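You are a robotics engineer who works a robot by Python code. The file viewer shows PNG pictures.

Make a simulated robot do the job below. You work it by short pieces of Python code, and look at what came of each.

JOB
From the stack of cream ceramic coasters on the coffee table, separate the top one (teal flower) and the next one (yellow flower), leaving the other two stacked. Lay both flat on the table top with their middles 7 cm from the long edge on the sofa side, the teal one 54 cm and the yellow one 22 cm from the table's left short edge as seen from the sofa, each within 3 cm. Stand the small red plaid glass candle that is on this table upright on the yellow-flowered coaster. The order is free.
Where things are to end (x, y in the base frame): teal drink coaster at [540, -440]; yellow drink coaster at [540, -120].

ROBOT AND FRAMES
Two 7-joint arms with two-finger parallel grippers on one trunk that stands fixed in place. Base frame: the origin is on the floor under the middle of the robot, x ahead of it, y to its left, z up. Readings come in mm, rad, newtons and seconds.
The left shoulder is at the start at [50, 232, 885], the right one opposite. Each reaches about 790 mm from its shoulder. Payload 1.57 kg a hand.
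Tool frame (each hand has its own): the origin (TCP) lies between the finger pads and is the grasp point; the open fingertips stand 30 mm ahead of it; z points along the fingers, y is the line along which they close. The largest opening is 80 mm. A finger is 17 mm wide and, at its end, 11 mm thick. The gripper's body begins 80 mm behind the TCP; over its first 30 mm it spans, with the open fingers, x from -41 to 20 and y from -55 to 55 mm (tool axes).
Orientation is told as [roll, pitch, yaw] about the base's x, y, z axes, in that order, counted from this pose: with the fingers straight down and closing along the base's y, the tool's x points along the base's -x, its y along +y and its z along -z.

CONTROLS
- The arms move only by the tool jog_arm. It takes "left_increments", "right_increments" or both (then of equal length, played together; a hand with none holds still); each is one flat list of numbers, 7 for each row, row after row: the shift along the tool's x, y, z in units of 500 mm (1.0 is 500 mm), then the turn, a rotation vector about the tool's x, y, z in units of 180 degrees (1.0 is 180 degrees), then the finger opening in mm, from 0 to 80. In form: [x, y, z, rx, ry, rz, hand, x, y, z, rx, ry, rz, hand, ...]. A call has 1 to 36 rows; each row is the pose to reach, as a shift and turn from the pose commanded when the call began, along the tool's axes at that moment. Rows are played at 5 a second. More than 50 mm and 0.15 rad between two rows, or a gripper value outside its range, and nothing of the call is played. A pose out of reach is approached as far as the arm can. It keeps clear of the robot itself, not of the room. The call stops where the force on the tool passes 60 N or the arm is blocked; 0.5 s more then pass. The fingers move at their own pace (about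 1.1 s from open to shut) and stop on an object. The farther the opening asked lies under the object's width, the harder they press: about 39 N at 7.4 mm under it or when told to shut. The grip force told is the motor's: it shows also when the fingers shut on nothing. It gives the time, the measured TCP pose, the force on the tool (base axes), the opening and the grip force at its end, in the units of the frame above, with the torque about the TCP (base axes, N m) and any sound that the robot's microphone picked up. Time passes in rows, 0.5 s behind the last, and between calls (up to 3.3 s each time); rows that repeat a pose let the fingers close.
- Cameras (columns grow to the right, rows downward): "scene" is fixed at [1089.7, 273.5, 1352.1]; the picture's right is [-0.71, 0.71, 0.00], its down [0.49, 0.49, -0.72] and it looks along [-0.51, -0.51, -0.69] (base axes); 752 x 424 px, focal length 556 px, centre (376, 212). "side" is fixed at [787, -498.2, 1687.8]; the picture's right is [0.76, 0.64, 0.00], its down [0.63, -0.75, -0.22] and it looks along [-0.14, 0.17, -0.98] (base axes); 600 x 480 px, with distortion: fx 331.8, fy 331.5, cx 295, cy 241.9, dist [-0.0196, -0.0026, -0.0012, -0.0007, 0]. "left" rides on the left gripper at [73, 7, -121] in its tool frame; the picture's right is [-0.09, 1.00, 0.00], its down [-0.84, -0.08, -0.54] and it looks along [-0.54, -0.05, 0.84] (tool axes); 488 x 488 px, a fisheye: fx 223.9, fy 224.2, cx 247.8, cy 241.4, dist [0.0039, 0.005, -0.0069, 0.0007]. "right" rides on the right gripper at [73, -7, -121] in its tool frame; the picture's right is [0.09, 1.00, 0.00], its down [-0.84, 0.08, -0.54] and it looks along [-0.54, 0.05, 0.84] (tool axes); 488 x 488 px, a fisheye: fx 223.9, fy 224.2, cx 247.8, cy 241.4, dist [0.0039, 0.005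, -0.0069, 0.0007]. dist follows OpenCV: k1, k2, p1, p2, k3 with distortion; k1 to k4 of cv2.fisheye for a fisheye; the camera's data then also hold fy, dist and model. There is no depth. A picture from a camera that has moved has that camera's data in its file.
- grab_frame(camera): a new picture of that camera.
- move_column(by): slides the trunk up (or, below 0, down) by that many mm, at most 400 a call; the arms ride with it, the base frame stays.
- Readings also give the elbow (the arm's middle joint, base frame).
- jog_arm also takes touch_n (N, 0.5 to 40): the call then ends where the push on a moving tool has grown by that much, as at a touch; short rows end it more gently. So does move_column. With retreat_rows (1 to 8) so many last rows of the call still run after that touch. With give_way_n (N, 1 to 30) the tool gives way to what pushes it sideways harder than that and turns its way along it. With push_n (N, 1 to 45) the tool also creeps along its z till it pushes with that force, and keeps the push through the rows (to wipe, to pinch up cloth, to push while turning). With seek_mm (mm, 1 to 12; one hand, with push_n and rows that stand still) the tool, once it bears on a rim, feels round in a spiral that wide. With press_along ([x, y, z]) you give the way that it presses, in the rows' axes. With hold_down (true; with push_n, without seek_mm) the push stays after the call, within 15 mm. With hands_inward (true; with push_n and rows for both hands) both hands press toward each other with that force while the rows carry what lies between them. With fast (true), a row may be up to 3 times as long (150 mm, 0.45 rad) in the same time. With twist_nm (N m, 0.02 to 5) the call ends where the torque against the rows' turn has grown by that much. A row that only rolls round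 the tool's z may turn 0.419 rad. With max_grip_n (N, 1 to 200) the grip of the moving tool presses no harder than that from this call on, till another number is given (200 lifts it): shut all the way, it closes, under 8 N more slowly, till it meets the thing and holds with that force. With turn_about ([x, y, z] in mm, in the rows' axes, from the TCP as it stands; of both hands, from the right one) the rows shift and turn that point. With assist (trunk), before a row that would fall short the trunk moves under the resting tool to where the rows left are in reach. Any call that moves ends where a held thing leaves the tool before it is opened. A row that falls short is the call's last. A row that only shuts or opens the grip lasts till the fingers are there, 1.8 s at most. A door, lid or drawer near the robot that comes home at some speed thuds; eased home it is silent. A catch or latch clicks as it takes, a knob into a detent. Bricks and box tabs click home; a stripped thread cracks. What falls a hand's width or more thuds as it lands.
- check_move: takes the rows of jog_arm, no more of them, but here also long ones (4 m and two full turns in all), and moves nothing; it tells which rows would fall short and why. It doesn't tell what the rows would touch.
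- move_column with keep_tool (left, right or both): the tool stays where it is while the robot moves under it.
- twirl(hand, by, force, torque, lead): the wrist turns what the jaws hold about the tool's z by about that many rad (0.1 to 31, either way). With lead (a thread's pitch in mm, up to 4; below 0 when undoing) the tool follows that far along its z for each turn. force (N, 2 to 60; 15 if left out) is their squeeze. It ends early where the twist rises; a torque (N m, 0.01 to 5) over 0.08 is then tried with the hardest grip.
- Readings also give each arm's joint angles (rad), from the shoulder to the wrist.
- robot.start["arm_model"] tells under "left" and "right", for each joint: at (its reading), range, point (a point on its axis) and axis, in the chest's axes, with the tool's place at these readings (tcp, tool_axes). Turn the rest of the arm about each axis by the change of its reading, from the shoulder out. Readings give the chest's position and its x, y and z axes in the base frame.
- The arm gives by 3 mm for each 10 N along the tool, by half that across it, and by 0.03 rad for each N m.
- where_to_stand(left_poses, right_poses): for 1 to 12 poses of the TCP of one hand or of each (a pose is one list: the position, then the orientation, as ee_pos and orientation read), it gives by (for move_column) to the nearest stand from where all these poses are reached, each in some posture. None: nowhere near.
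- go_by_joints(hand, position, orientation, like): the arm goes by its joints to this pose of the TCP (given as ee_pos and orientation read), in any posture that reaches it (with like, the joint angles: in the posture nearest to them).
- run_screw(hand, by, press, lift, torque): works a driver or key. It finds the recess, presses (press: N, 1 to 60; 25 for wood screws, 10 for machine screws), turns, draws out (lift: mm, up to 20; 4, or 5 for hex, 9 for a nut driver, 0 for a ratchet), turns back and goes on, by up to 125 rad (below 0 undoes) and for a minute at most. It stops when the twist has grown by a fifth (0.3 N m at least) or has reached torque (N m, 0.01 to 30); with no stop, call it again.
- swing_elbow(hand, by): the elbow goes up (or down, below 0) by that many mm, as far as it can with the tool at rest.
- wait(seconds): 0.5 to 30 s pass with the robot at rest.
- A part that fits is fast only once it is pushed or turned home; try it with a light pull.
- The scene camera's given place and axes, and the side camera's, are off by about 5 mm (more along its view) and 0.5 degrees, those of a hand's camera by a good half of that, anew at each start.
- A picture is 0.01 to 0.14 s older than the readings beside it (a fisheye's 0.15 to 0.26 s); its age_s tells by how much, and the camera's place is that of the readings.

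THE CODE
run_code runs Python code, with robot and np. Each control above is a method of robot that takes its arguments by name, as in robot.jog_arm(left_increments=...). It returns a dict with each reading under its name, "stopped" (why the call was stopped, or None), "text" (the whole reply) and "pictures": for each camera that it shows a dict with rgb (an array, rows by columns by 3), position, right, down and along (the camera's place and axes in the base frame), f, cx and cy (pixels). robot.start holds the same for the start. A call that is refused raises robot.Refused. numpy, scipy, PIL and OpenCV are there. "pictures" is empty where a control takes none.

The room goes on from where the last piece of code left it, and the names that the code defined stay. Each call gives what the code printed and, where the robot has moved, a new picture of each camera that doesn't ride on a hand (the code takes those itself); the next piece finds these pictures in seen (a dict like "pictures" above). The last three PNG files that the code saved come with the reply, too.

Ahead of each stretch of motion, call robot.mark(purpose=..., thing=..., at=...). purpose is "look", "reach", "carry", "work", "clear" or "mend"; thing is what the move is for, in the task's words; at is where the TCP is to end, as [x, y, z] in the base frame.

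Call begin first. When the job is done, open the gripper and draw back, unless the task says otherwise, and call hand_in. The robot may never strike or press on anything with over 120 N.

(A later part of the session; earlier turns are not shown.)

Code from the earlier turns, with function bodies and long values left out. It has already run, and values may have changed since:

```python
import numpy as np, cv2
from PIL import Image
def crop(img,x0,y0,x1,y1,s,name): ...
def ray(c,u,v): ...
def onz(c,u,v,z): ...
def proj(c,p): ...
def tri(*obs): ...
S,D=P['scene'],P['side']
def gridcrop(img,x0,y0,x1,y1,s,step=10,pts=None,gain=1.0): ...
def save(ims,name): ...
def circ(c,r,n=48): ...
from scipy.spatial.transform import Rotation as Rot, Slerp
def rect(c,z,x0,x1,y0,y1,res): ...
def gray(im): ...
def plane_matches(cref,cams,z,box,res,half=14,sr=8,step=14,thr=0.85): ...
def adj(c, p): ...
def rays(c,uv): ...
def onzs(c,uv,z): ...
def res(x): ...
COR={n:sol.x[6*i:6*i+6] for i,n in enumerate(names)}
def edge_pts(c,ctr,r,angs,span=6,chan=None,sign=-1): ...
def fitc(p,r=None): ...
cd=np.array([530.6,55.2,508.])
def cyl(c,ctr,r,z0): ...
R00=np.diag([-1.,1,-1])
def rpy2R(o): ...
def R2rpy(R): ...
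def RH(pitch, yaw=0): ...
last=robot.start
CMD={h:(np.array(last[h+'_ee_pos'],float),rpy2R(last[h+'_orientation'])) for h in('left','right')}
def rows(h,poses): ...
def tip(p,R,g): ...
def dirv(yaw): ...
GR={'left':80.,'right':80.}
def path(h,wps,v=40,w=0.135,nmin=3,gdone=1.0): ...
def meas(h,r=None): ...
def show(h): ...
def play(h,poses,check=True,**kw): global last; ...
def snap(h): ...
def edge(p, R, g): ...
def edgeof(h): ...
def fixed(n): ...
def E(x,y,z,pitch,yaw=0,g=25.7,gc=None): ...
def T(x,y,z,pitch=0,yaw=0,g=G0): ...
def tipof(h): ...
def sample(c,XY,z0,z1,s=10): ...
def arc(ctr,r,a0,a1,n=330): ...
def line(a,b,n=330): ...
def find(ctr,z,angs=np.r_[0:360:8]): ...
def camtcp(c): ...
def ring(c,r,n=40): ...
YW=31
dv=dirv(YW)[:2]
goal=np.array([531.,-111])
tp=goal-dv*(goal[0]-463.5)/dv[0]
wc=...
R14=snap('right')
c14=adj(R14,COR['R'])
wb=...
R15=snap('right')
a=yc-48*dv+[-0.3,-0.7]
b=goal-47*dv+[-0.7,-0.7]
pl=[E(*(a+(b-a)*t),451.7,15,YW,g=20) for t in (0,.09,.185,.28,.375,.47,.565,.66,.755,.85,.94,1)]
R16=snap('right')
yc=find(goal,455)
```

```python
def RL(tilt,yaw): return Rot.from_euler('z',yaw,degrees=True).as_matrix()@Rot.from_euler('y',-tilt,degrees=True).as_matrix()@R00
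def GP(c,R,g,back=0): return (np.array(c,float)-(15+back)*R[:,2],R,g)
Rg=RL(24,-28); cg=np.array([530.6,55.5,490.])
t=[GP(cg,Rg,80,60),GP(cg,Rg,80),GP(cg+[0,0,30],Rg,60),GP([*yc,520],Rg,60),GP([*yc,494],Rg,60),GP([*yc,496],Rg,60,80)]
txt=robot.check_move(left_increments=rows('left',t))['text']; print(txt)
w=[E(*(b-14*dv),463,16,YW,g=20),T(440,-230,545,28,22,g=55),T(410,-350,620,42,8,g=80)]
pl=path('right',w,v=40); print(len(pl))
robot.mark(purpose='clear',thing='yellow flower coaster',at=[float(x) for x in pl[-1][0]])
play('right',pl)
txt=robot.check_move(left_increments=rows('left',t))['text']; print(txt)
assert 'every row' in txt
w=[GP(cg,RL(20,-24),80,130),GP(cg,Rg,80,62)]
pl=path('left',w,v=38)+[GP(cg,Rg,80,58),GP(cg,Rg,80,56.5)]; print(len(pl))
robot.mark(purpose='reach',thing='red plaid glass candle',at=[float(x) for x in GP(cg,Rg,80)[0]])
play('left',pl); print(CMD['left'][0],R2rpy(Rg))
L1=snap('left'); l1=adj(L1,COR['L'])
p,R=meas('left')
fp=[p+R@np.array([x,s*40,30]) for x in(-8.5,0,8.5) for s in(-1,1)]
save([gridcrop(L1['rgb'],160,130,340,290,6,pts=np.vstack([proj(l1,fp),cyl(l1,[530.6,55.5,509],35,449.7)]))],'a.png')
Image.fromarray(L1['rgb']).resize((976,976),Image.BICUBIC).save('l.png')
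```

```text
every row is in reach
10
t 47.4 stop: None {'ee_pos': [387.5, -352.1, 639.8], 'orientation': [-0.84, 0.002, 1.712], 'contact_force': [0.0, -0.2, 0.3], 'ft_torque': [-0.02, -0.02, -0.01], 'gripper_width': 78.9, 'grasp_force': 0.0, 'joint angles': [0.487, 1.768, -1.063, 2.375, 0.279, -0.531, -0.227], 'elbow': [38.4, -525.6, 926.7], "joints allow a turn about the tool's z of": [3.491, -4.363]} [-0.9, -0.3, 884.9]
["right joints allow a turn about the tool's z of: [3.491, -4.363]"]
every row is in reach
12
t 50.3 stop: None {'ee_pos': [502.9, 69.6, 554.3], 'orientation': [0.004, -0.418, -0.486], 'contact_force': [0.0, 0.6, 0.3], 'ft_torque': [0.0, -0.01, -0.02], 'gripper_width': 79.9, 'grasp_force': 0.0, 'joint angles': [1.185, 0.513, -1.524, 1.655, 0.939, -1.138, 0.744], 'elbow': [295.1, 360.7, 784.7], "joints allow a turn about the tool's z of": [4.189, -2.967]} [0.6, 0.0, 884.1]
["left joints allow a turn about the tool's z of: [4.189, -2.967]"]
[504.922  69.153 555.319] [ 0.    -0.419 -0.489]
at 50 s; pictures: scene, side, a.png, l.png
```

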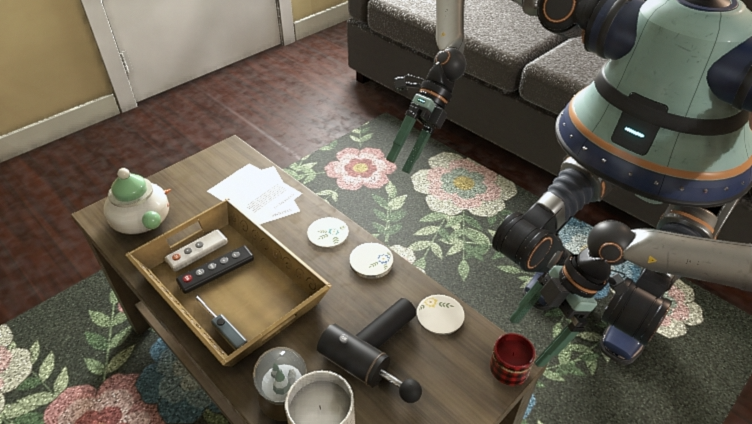

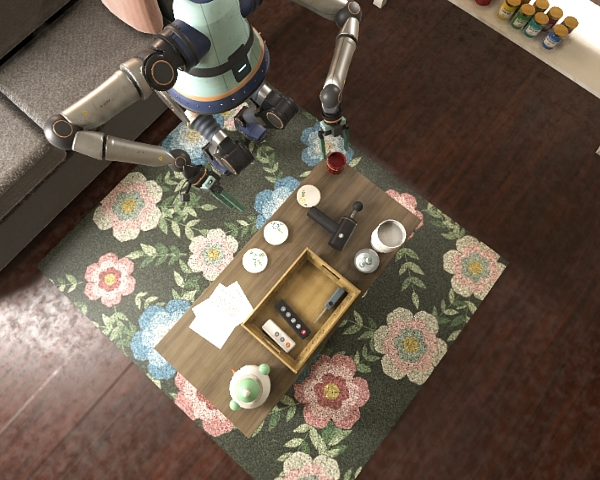

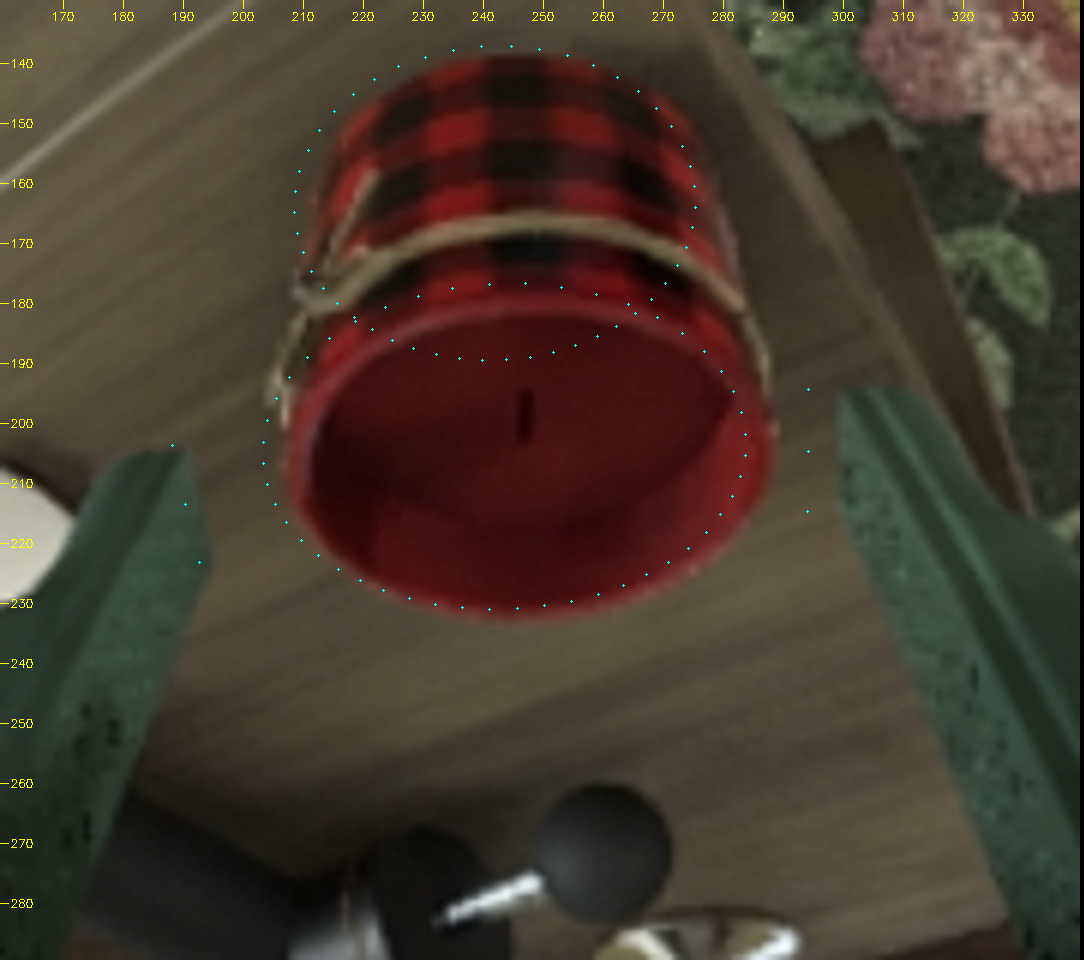

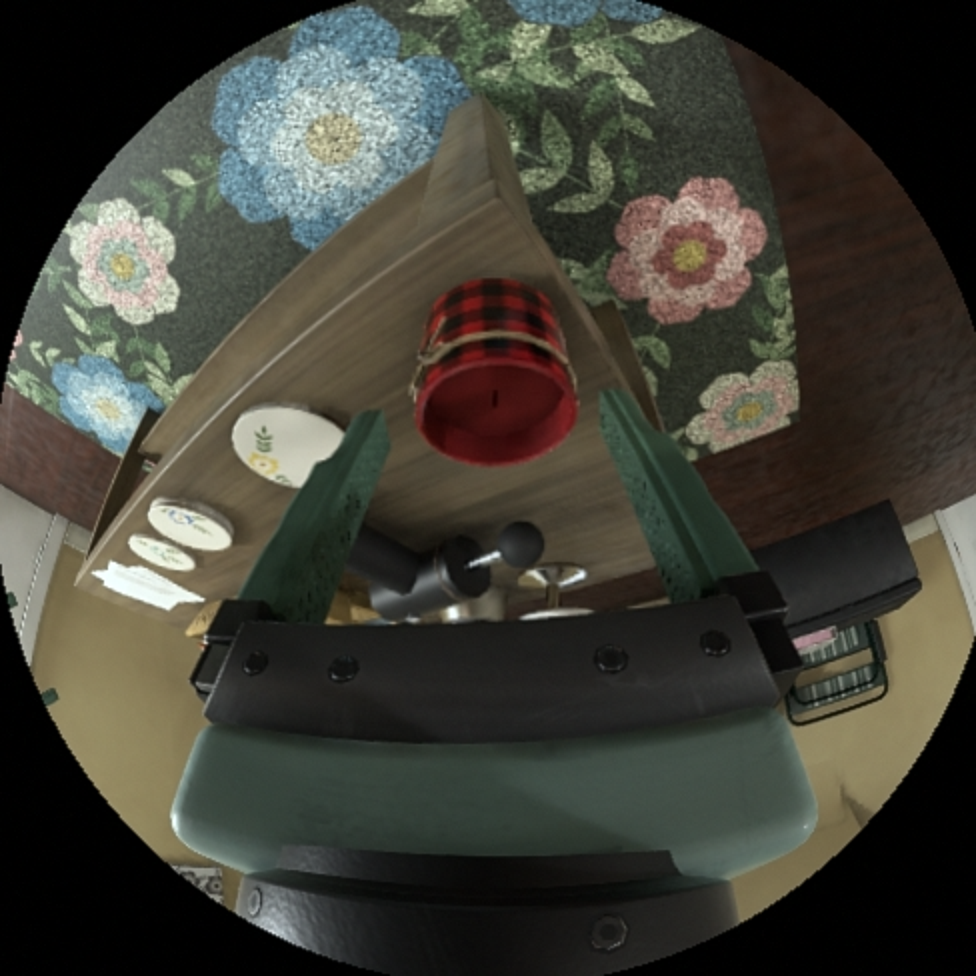

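```python
cg2=cg+0.6*Rg[:,1]+2.5*dirv(-28)
pl=[GP(cg2,Rg,80,bk) for bk in (51,41,30,19,10,3.5,0)]
play('left',pl)
assert not last['stopped'] and np.linalg.norm(last['left_contact_force'])<4
play('left',[GP(cg2,Rg,0)],max_grip_n=22)
L2=snap('left')
Image.fromarray(L2['rgb']).resize((976,976),Image.BICUBIC).save('l.png')
cs=fixed('S'); cd_=fixed('D')
save([gridcrop(cs['rgb'],480,315,555,395,8,pts=cyl(cs,cd,35,447.6)),gridcrop(cd_['rgb'],315,135,360,185,12,pts=cyl(cd_,cd,35,447.6))],'a.png')
```

```text
t 52.0 stop: None {'ee_pos': [526.8, 58.6, 502.9], 'orientation': [0.003, -0.418, -0.486], 'contact_force': [0.5, 0.3, -0.3], 'ft_torque': [-0.01, -0.02, -0.02], 'gripper_width': 79.9, 'grasp_force': 0.0, 'joint angles': [1.11, 0.407, -1.541, 1.426, 0.906, -1.021, 0.668], 'elbow': [298.4, 330.7, 761.7], "joints allow a turn about the tool's z of": [4.014, -2.967]} [0.6, 0.0, 884.1]
["left joints allow a turn about the tool's z of: [4.014, -2.967]"]
t 53.0 stop: None {'ee_pos': [526.7, 58.4, 503.0], 'orientation': [0.004, -0.418, -0.486], 'contact_force': [-0.4, -0.3, -0.4], 'mean force': [-0.2, -0.31, 0.02], 'ft_torque': [0.0, 0.01, -0.03], 'gripper_width': 69.9, 'grasp_force': 19.6, 'joint angles': [1.11, 0.407, -1.541, 1.428, 0.904, -1.021, 0.67], 'elbow': [298.4, 330.7, 761.7], "joints allow a turn about the tool's z of": [4.014, -2.967]} [0.6, 0.0, 884.1]
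["left joints allow a turn about the tool's z of: [4.014, -2.967]"]
at 53 s; pictures: scene, side, l.png, a.png
```

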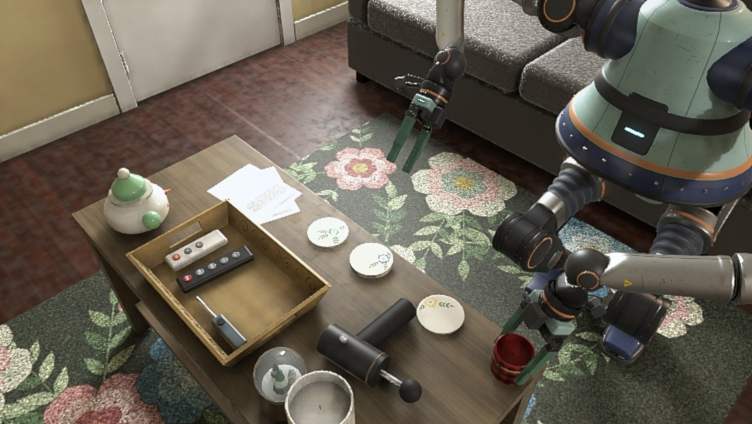

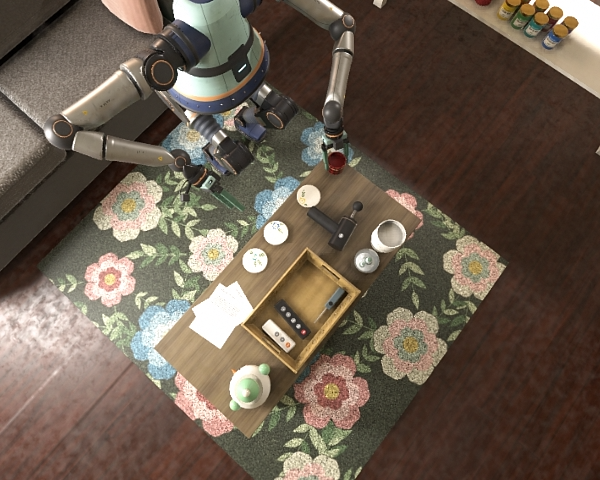

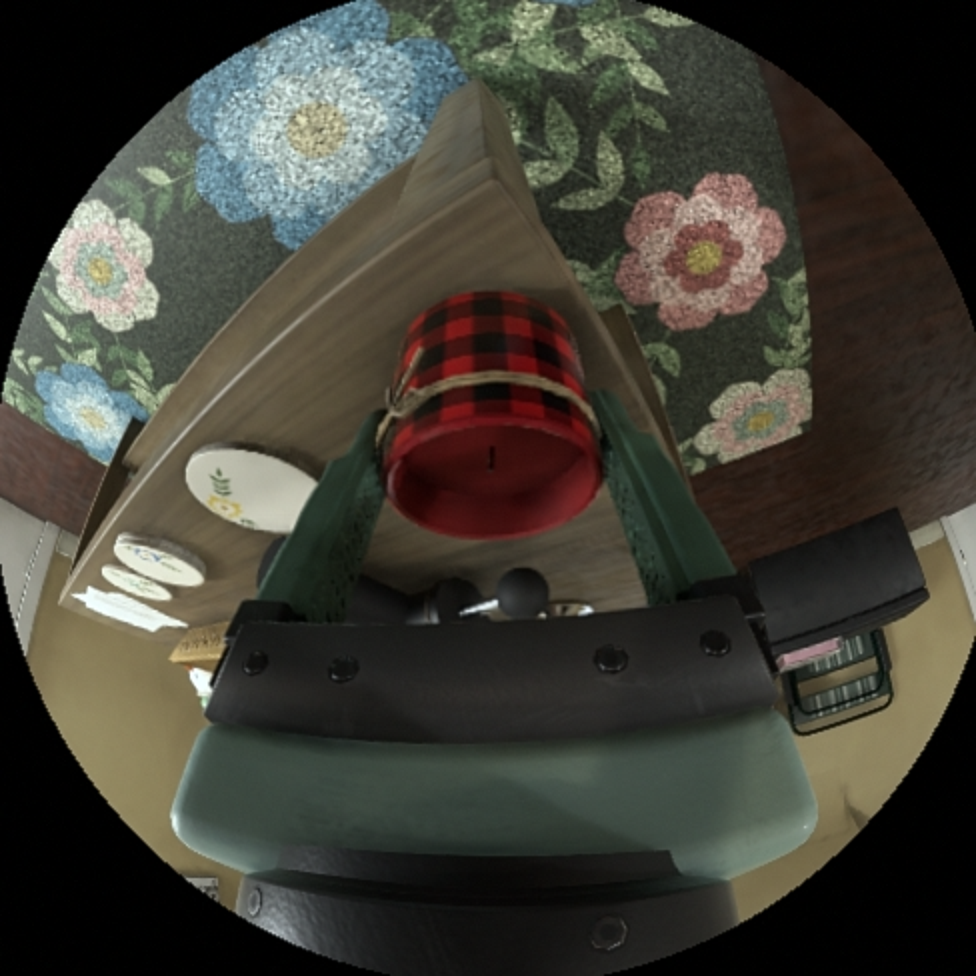

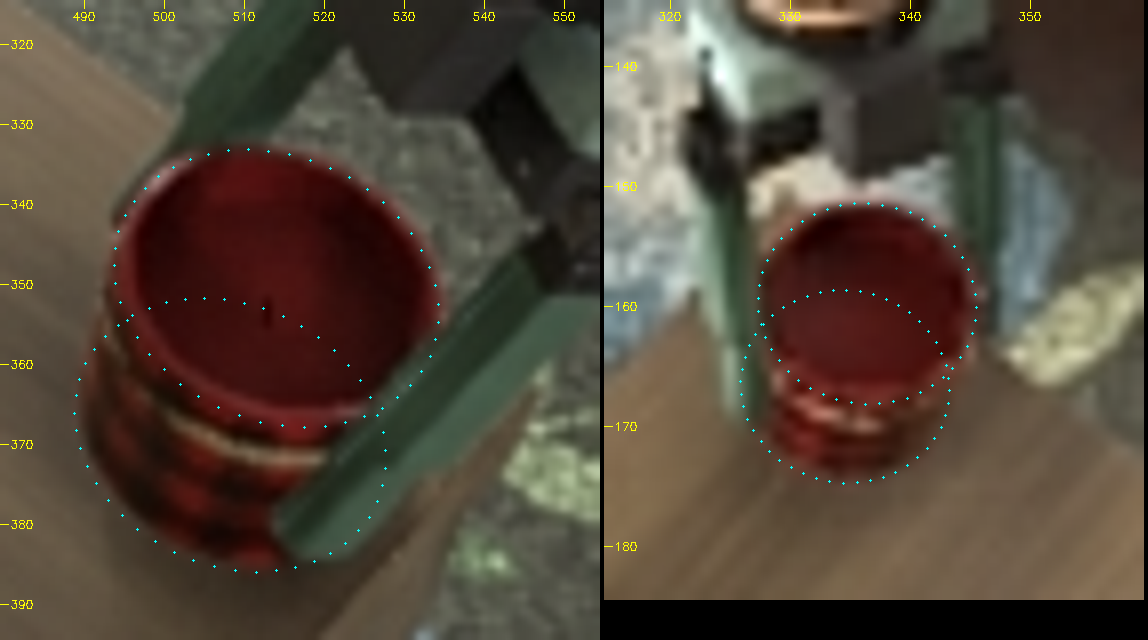

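```python
dl=np.r_[yc-cd[:2],0]; cp=cg2+dl
w=[GP(cg2+[0,-3,18],Rg,0),GP(cg2+dl*0.45+[0,0,36],Rg,0),GP(cp+[0,7,27],Rg,0),GP(cp+[0,0,14],Rg,0)]
pl=path('left',w,v=22)+[GP(cp+[0,0,11.5],Rg,0)]; print(len(pl))
robot.mark(purpose='carry',thing='red plaid glass candle',at=[float(x) for x in GP(cp+[0,0,6],Rg,0)[0]])
play('left',pl); print(CMD['left'][0])
L3=snap('left')
Image.fromarray(L3['rgb']).resize((976,976),Image.BICUBIC).save('l.png')
cs=fixed('S'); cd_=fixed('D'); ct=[*yc,519.5]
save([gridcrop(cs['rgb'],400,265,480,345,8,pts=cyl(cs,ct,35,460)),gridcrop(cd_['rgb'],285,170,335,220,12,pts=cyl(cd_,ct,35,460))],'a.png')
```

```text
13
t 56.0 stop: None {'ee_pos': [526.5, -106.1, 514.6], 'orientation': [0.004, -0.418, -0.486], 'contact_force': [-0.9, -0.4, -3.2], 'ft_torque': [0.03, 0.0, 0.0], 'gripper_width': 69.4, 'grasp_force': 19.4, 'joint angles': [1.14, -0.122, -1.55, 0.972, 0.888, -1.07, 0.735], 'elbow': [310.8, 175.7, 765.4], "joints allow a turn about the tool's z of": [3.84, -2.443]} [0.7, -0.1, 884.6]
["left joints allow a turn about the tool's z of: [3.84, -2.443]"]
[ 526.432 -107.889  515.203]
at 56 s; pictures: scene, side, l.png, a.png
```

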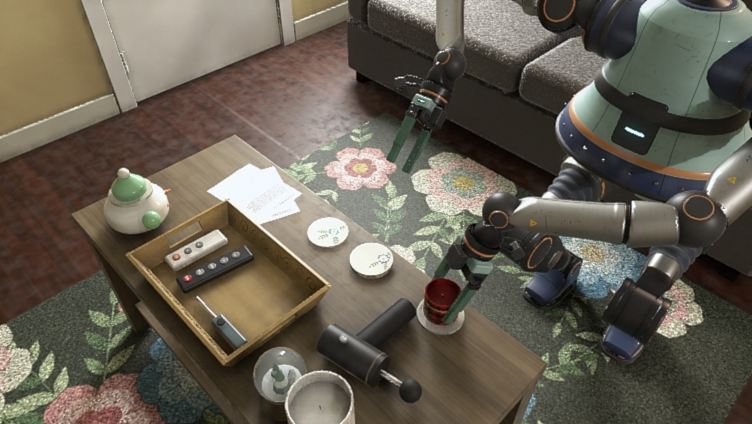

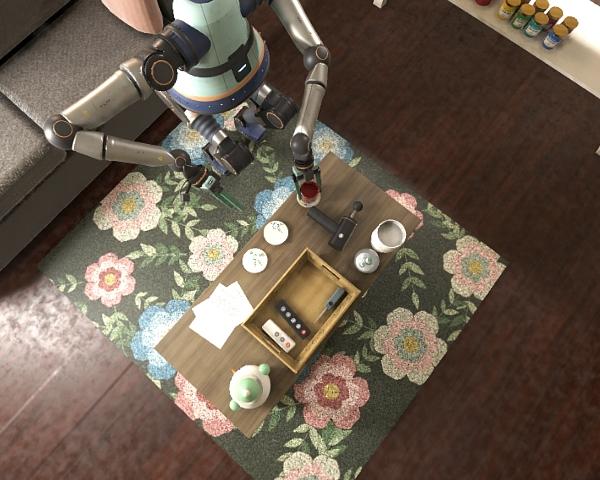

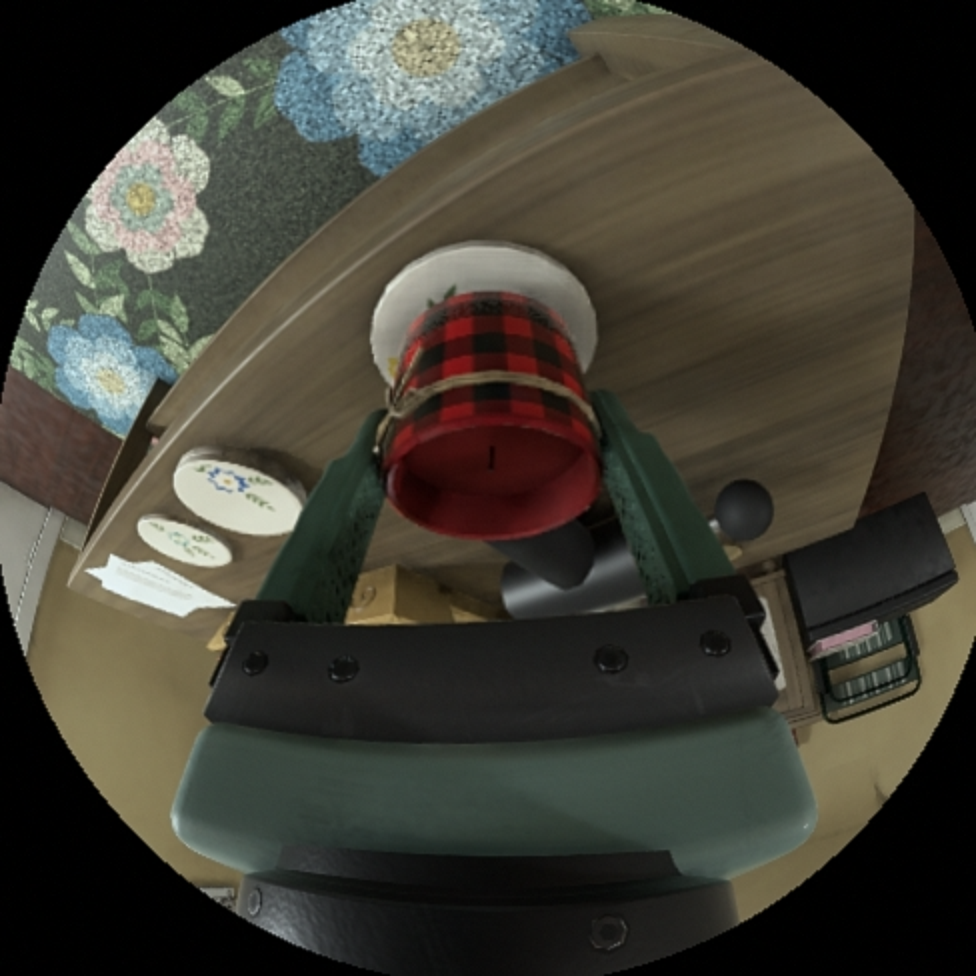

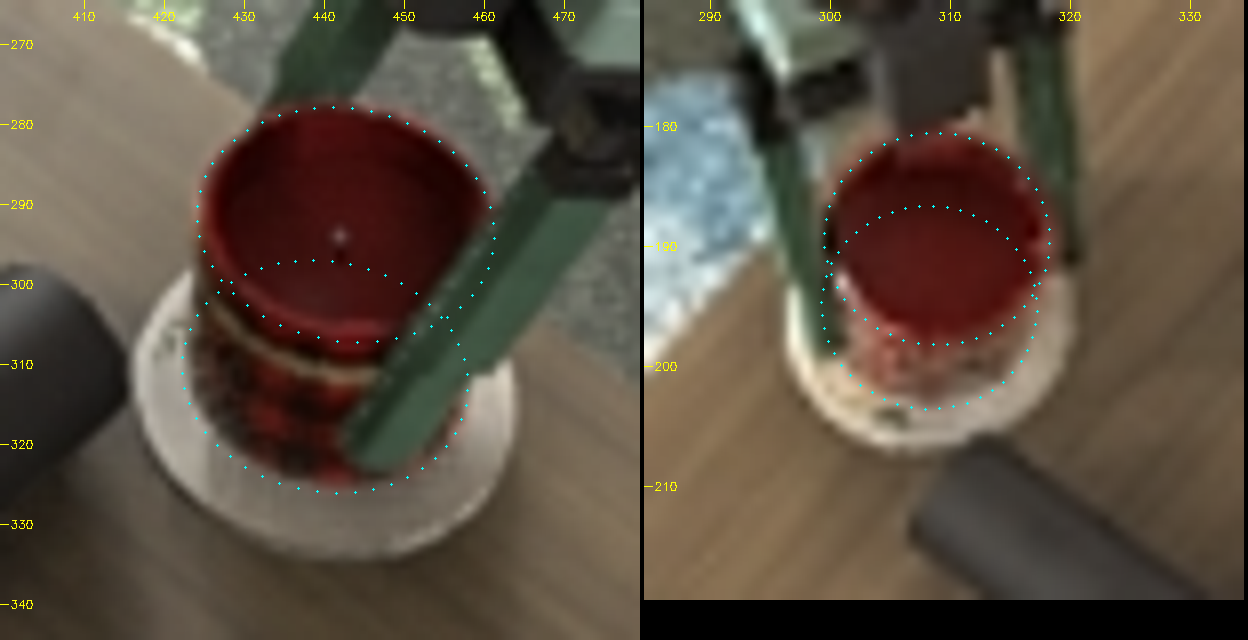

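```python
play('left',[GP(cp+[0,0,z],Rg,0) for z in (9.3,7.6,6.4,5.4,4.5,3.6)],touch_n=2.5); print(CMD['left'][0])
```

```text
t 57.9 stop: stopped in row 6 (left hand): the force on the tool changed by as much as was asked; the commanded pose now lies on the row's line, as far along as the tool got {'ee_pos': [525.9, -107.0, 509.1], 'orientation': [0.004, -0.418, -0.486], 'contact_force': [-0.3, -0.5, -2.2], 'ft_torque': [0.02, 0.0, -0.05], 'gripper_width': 69.4, 'grasp_force': 19.7, 'joint angles': [1.129, -0.129, -1.552, 0.955, 0.883, -1.058, 0.728], 'elbow': [311.5, 175.8, 759.2], "joints allow a turn about the tool's z of": [3.84, -2.443]} [0.7, 0.0, 884.6]
["left joints allow a turn about the tool's z of: [3.84, -2.443]", "stopped in row 6 (left hand): the force on the tool changed by as much as was asked; the commanded pose now lies on the row's line, as far along as the tool got"]
[ 525.9 -107.   509.1]
at 58 s; pictures: scene, side
```

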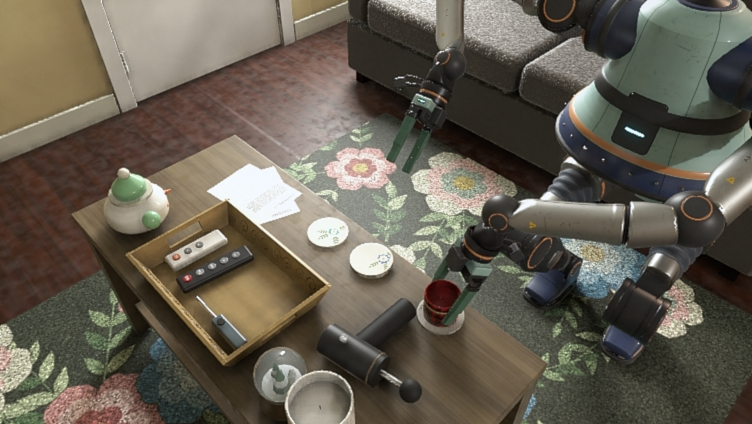

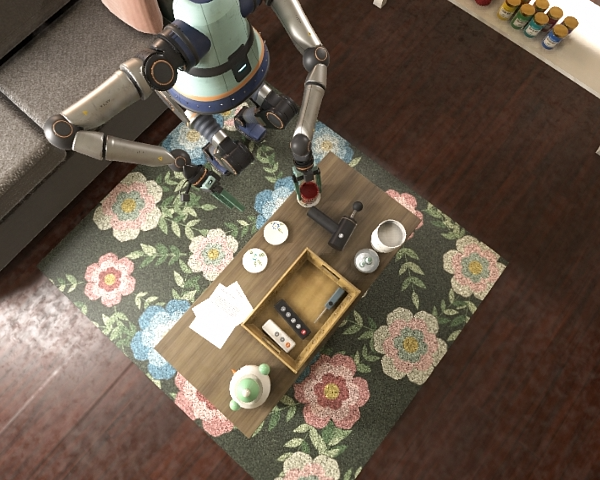

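```python
p0,Rc=CMD['left']; zt=Rc[:,2]
end=np.array([430.,-20,680])
robot.mark(purpose='clear',thing='red plaid glass candle',at=[float(x) for x in end])
GR['left']=80.
pl=[(p0,Rc,80.)]+path('left',[(p0-35*zt,Rc,80),(p0-75*zt,Rc,80),(end,Rc,80)],v=34)
play('left',pl)
tc=find([539,-437],455); sc=find([528,-305.5],461); y2=find(yc,455,np.r_[-70:70:5])
print('teal',tc,np.linalg.norm(tc-[540,-440]),'stack',sc,'yellow',y2,np.linalg.norm(y2-[540,-120]))
cs=fixed('S'); cd_=fixed('D')
save([gridcrop(cs['rgb'],290,200,490,350,6)],'a.png')
L4=snap('left'); R17=snap('right')
save([cv2.resize(np.rot90(L4['rgb'],2).copy(),(732,732),interpolation=cv2.INTER_CUBIC),cv2.resize(np.rot90(R17['rgb'],-1).copy(),(732,732),interpolation=cv2.INTER_CUBIC)],'l.png')
Image.fromarray(np.clip(np.abs(cs['rgb'].astype(int)-S['rgb'])*3,0,255).astype(np.uint8)).save('b.png')
```

```text
t 60.5 stop: None {'ee_pos': [430.6, -20.5, 678.4], 'orientation': [0.003, -0.418, -0.486], 'contact_force': [-0.7, 1.0, -0.3], 'ft_torque': [0.0, 0.03, 0.04], 'gripper_width': 80.2, 'grasp_force': 0.1, 'joint angles': [1.332, 0.297, -1.375, 1.888, 1.023, -1.548, 1.035], 'elbow': [330.0, 302.1, 821.1], "joints allow a turn about the tool's z of": [4.189, -2.443]} [0.6, 0.0, 884.5]
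["left joints allow a turn about the tool's z of: [4.189, -2.443]"]
S (array([ 538.719, -436.398,   40.   ]), np.float64(0.23127852644834235))
D (array([ 538.481, -437.679,   40.   ]), np.float64(0.2949639578336303))
S (array([ 529.235, -305.17 ,   40.   ]), np.float64(0.25800548254758127))
D (array([ 529.29 , -306.665,   40.   ]), np.float64(0.4794660309877443))
S (array([ 529.494, -108.782,   40.   ]), np.float64(0.5896986640151738))
D (array([ 528.852, -109.794,   40.   ]), np.float64(0.3823300467748538))
teal [ 538.6   -437.039] 3.2755295652579783 stack [ 529.262 -305.917] yellow [ 529.173 -109.288] 15.230397668149257
at 60 s; pictures: scene, side, a.png, l.png, b.png
```

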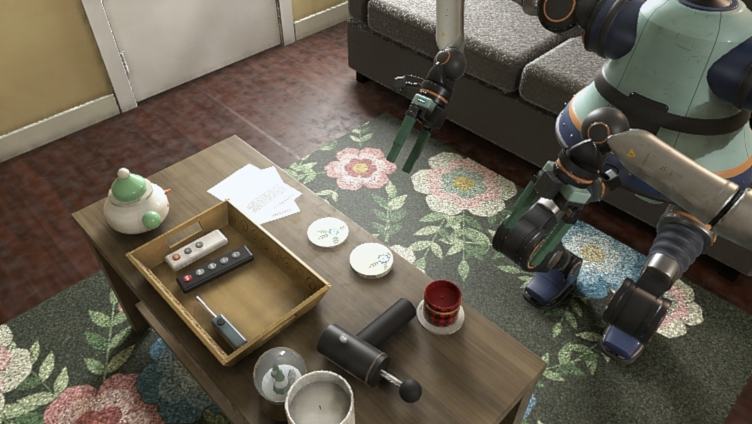

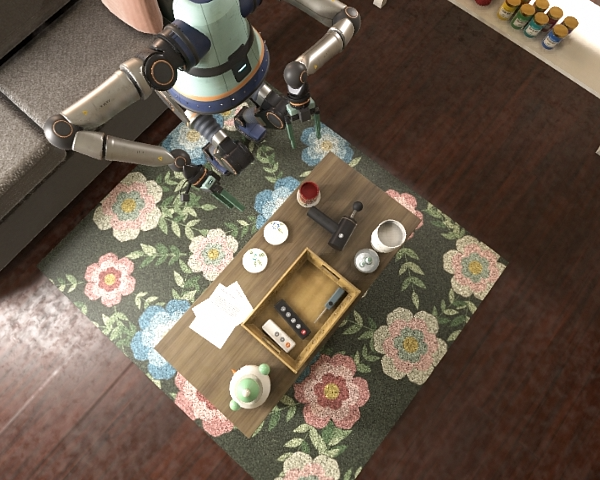

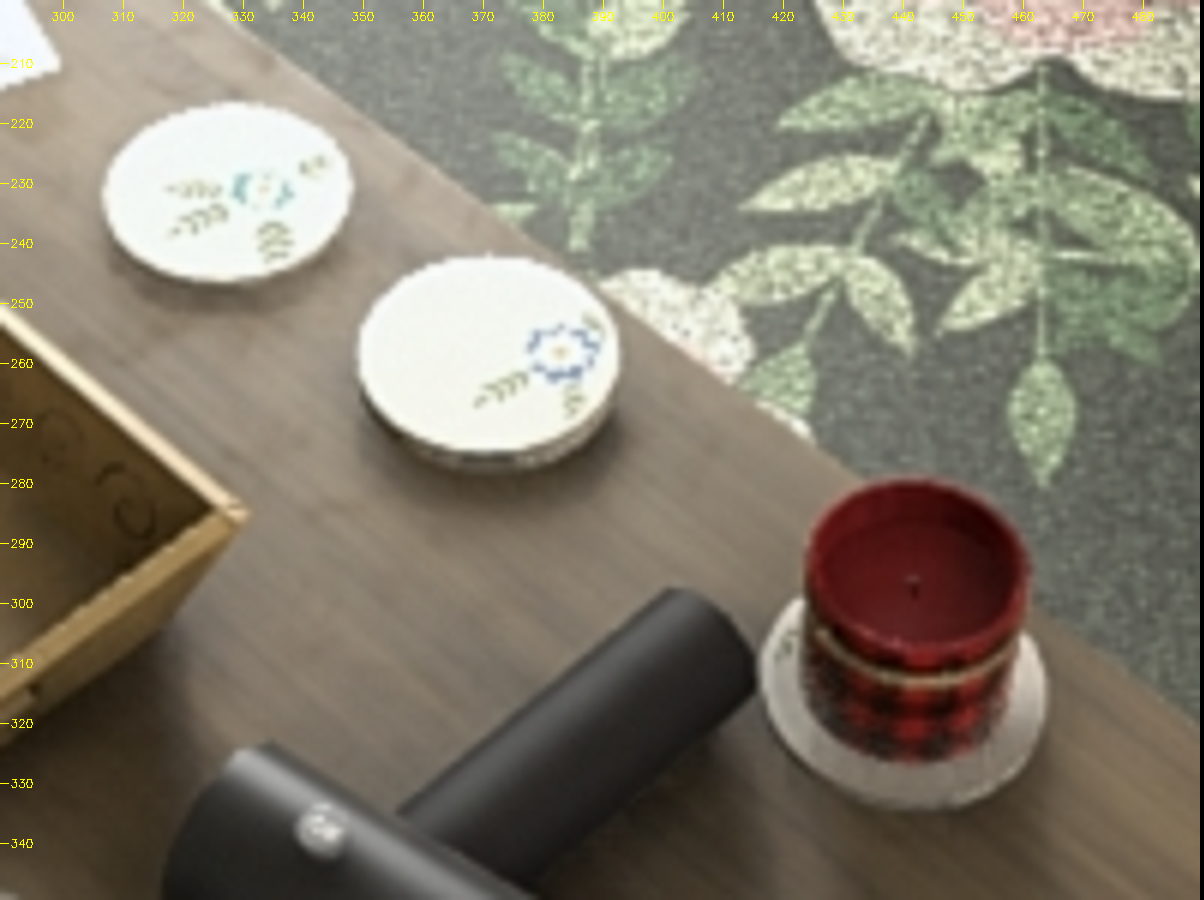

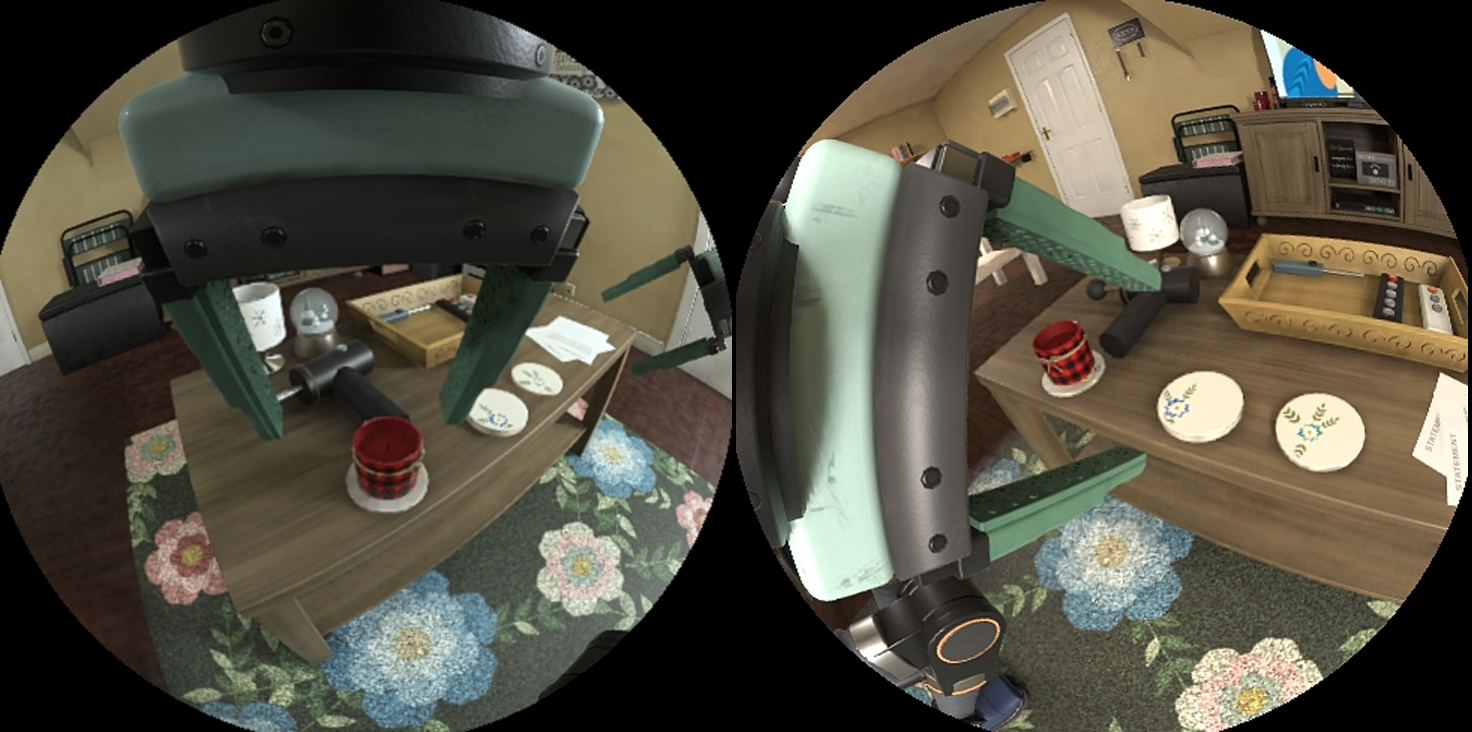

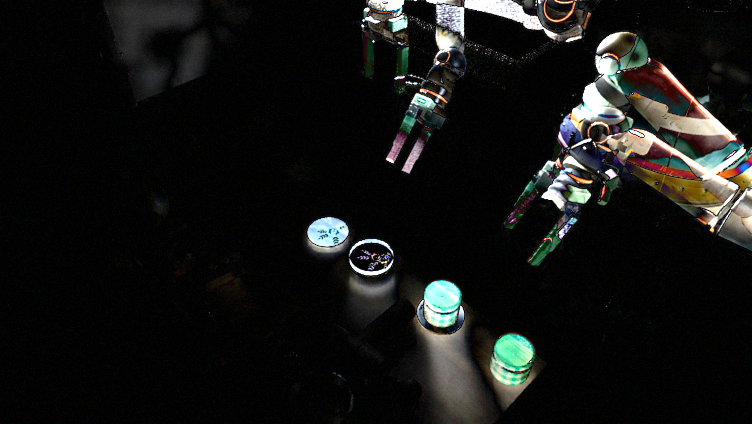

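Request:
hand_in()

```text
Handed in.
```

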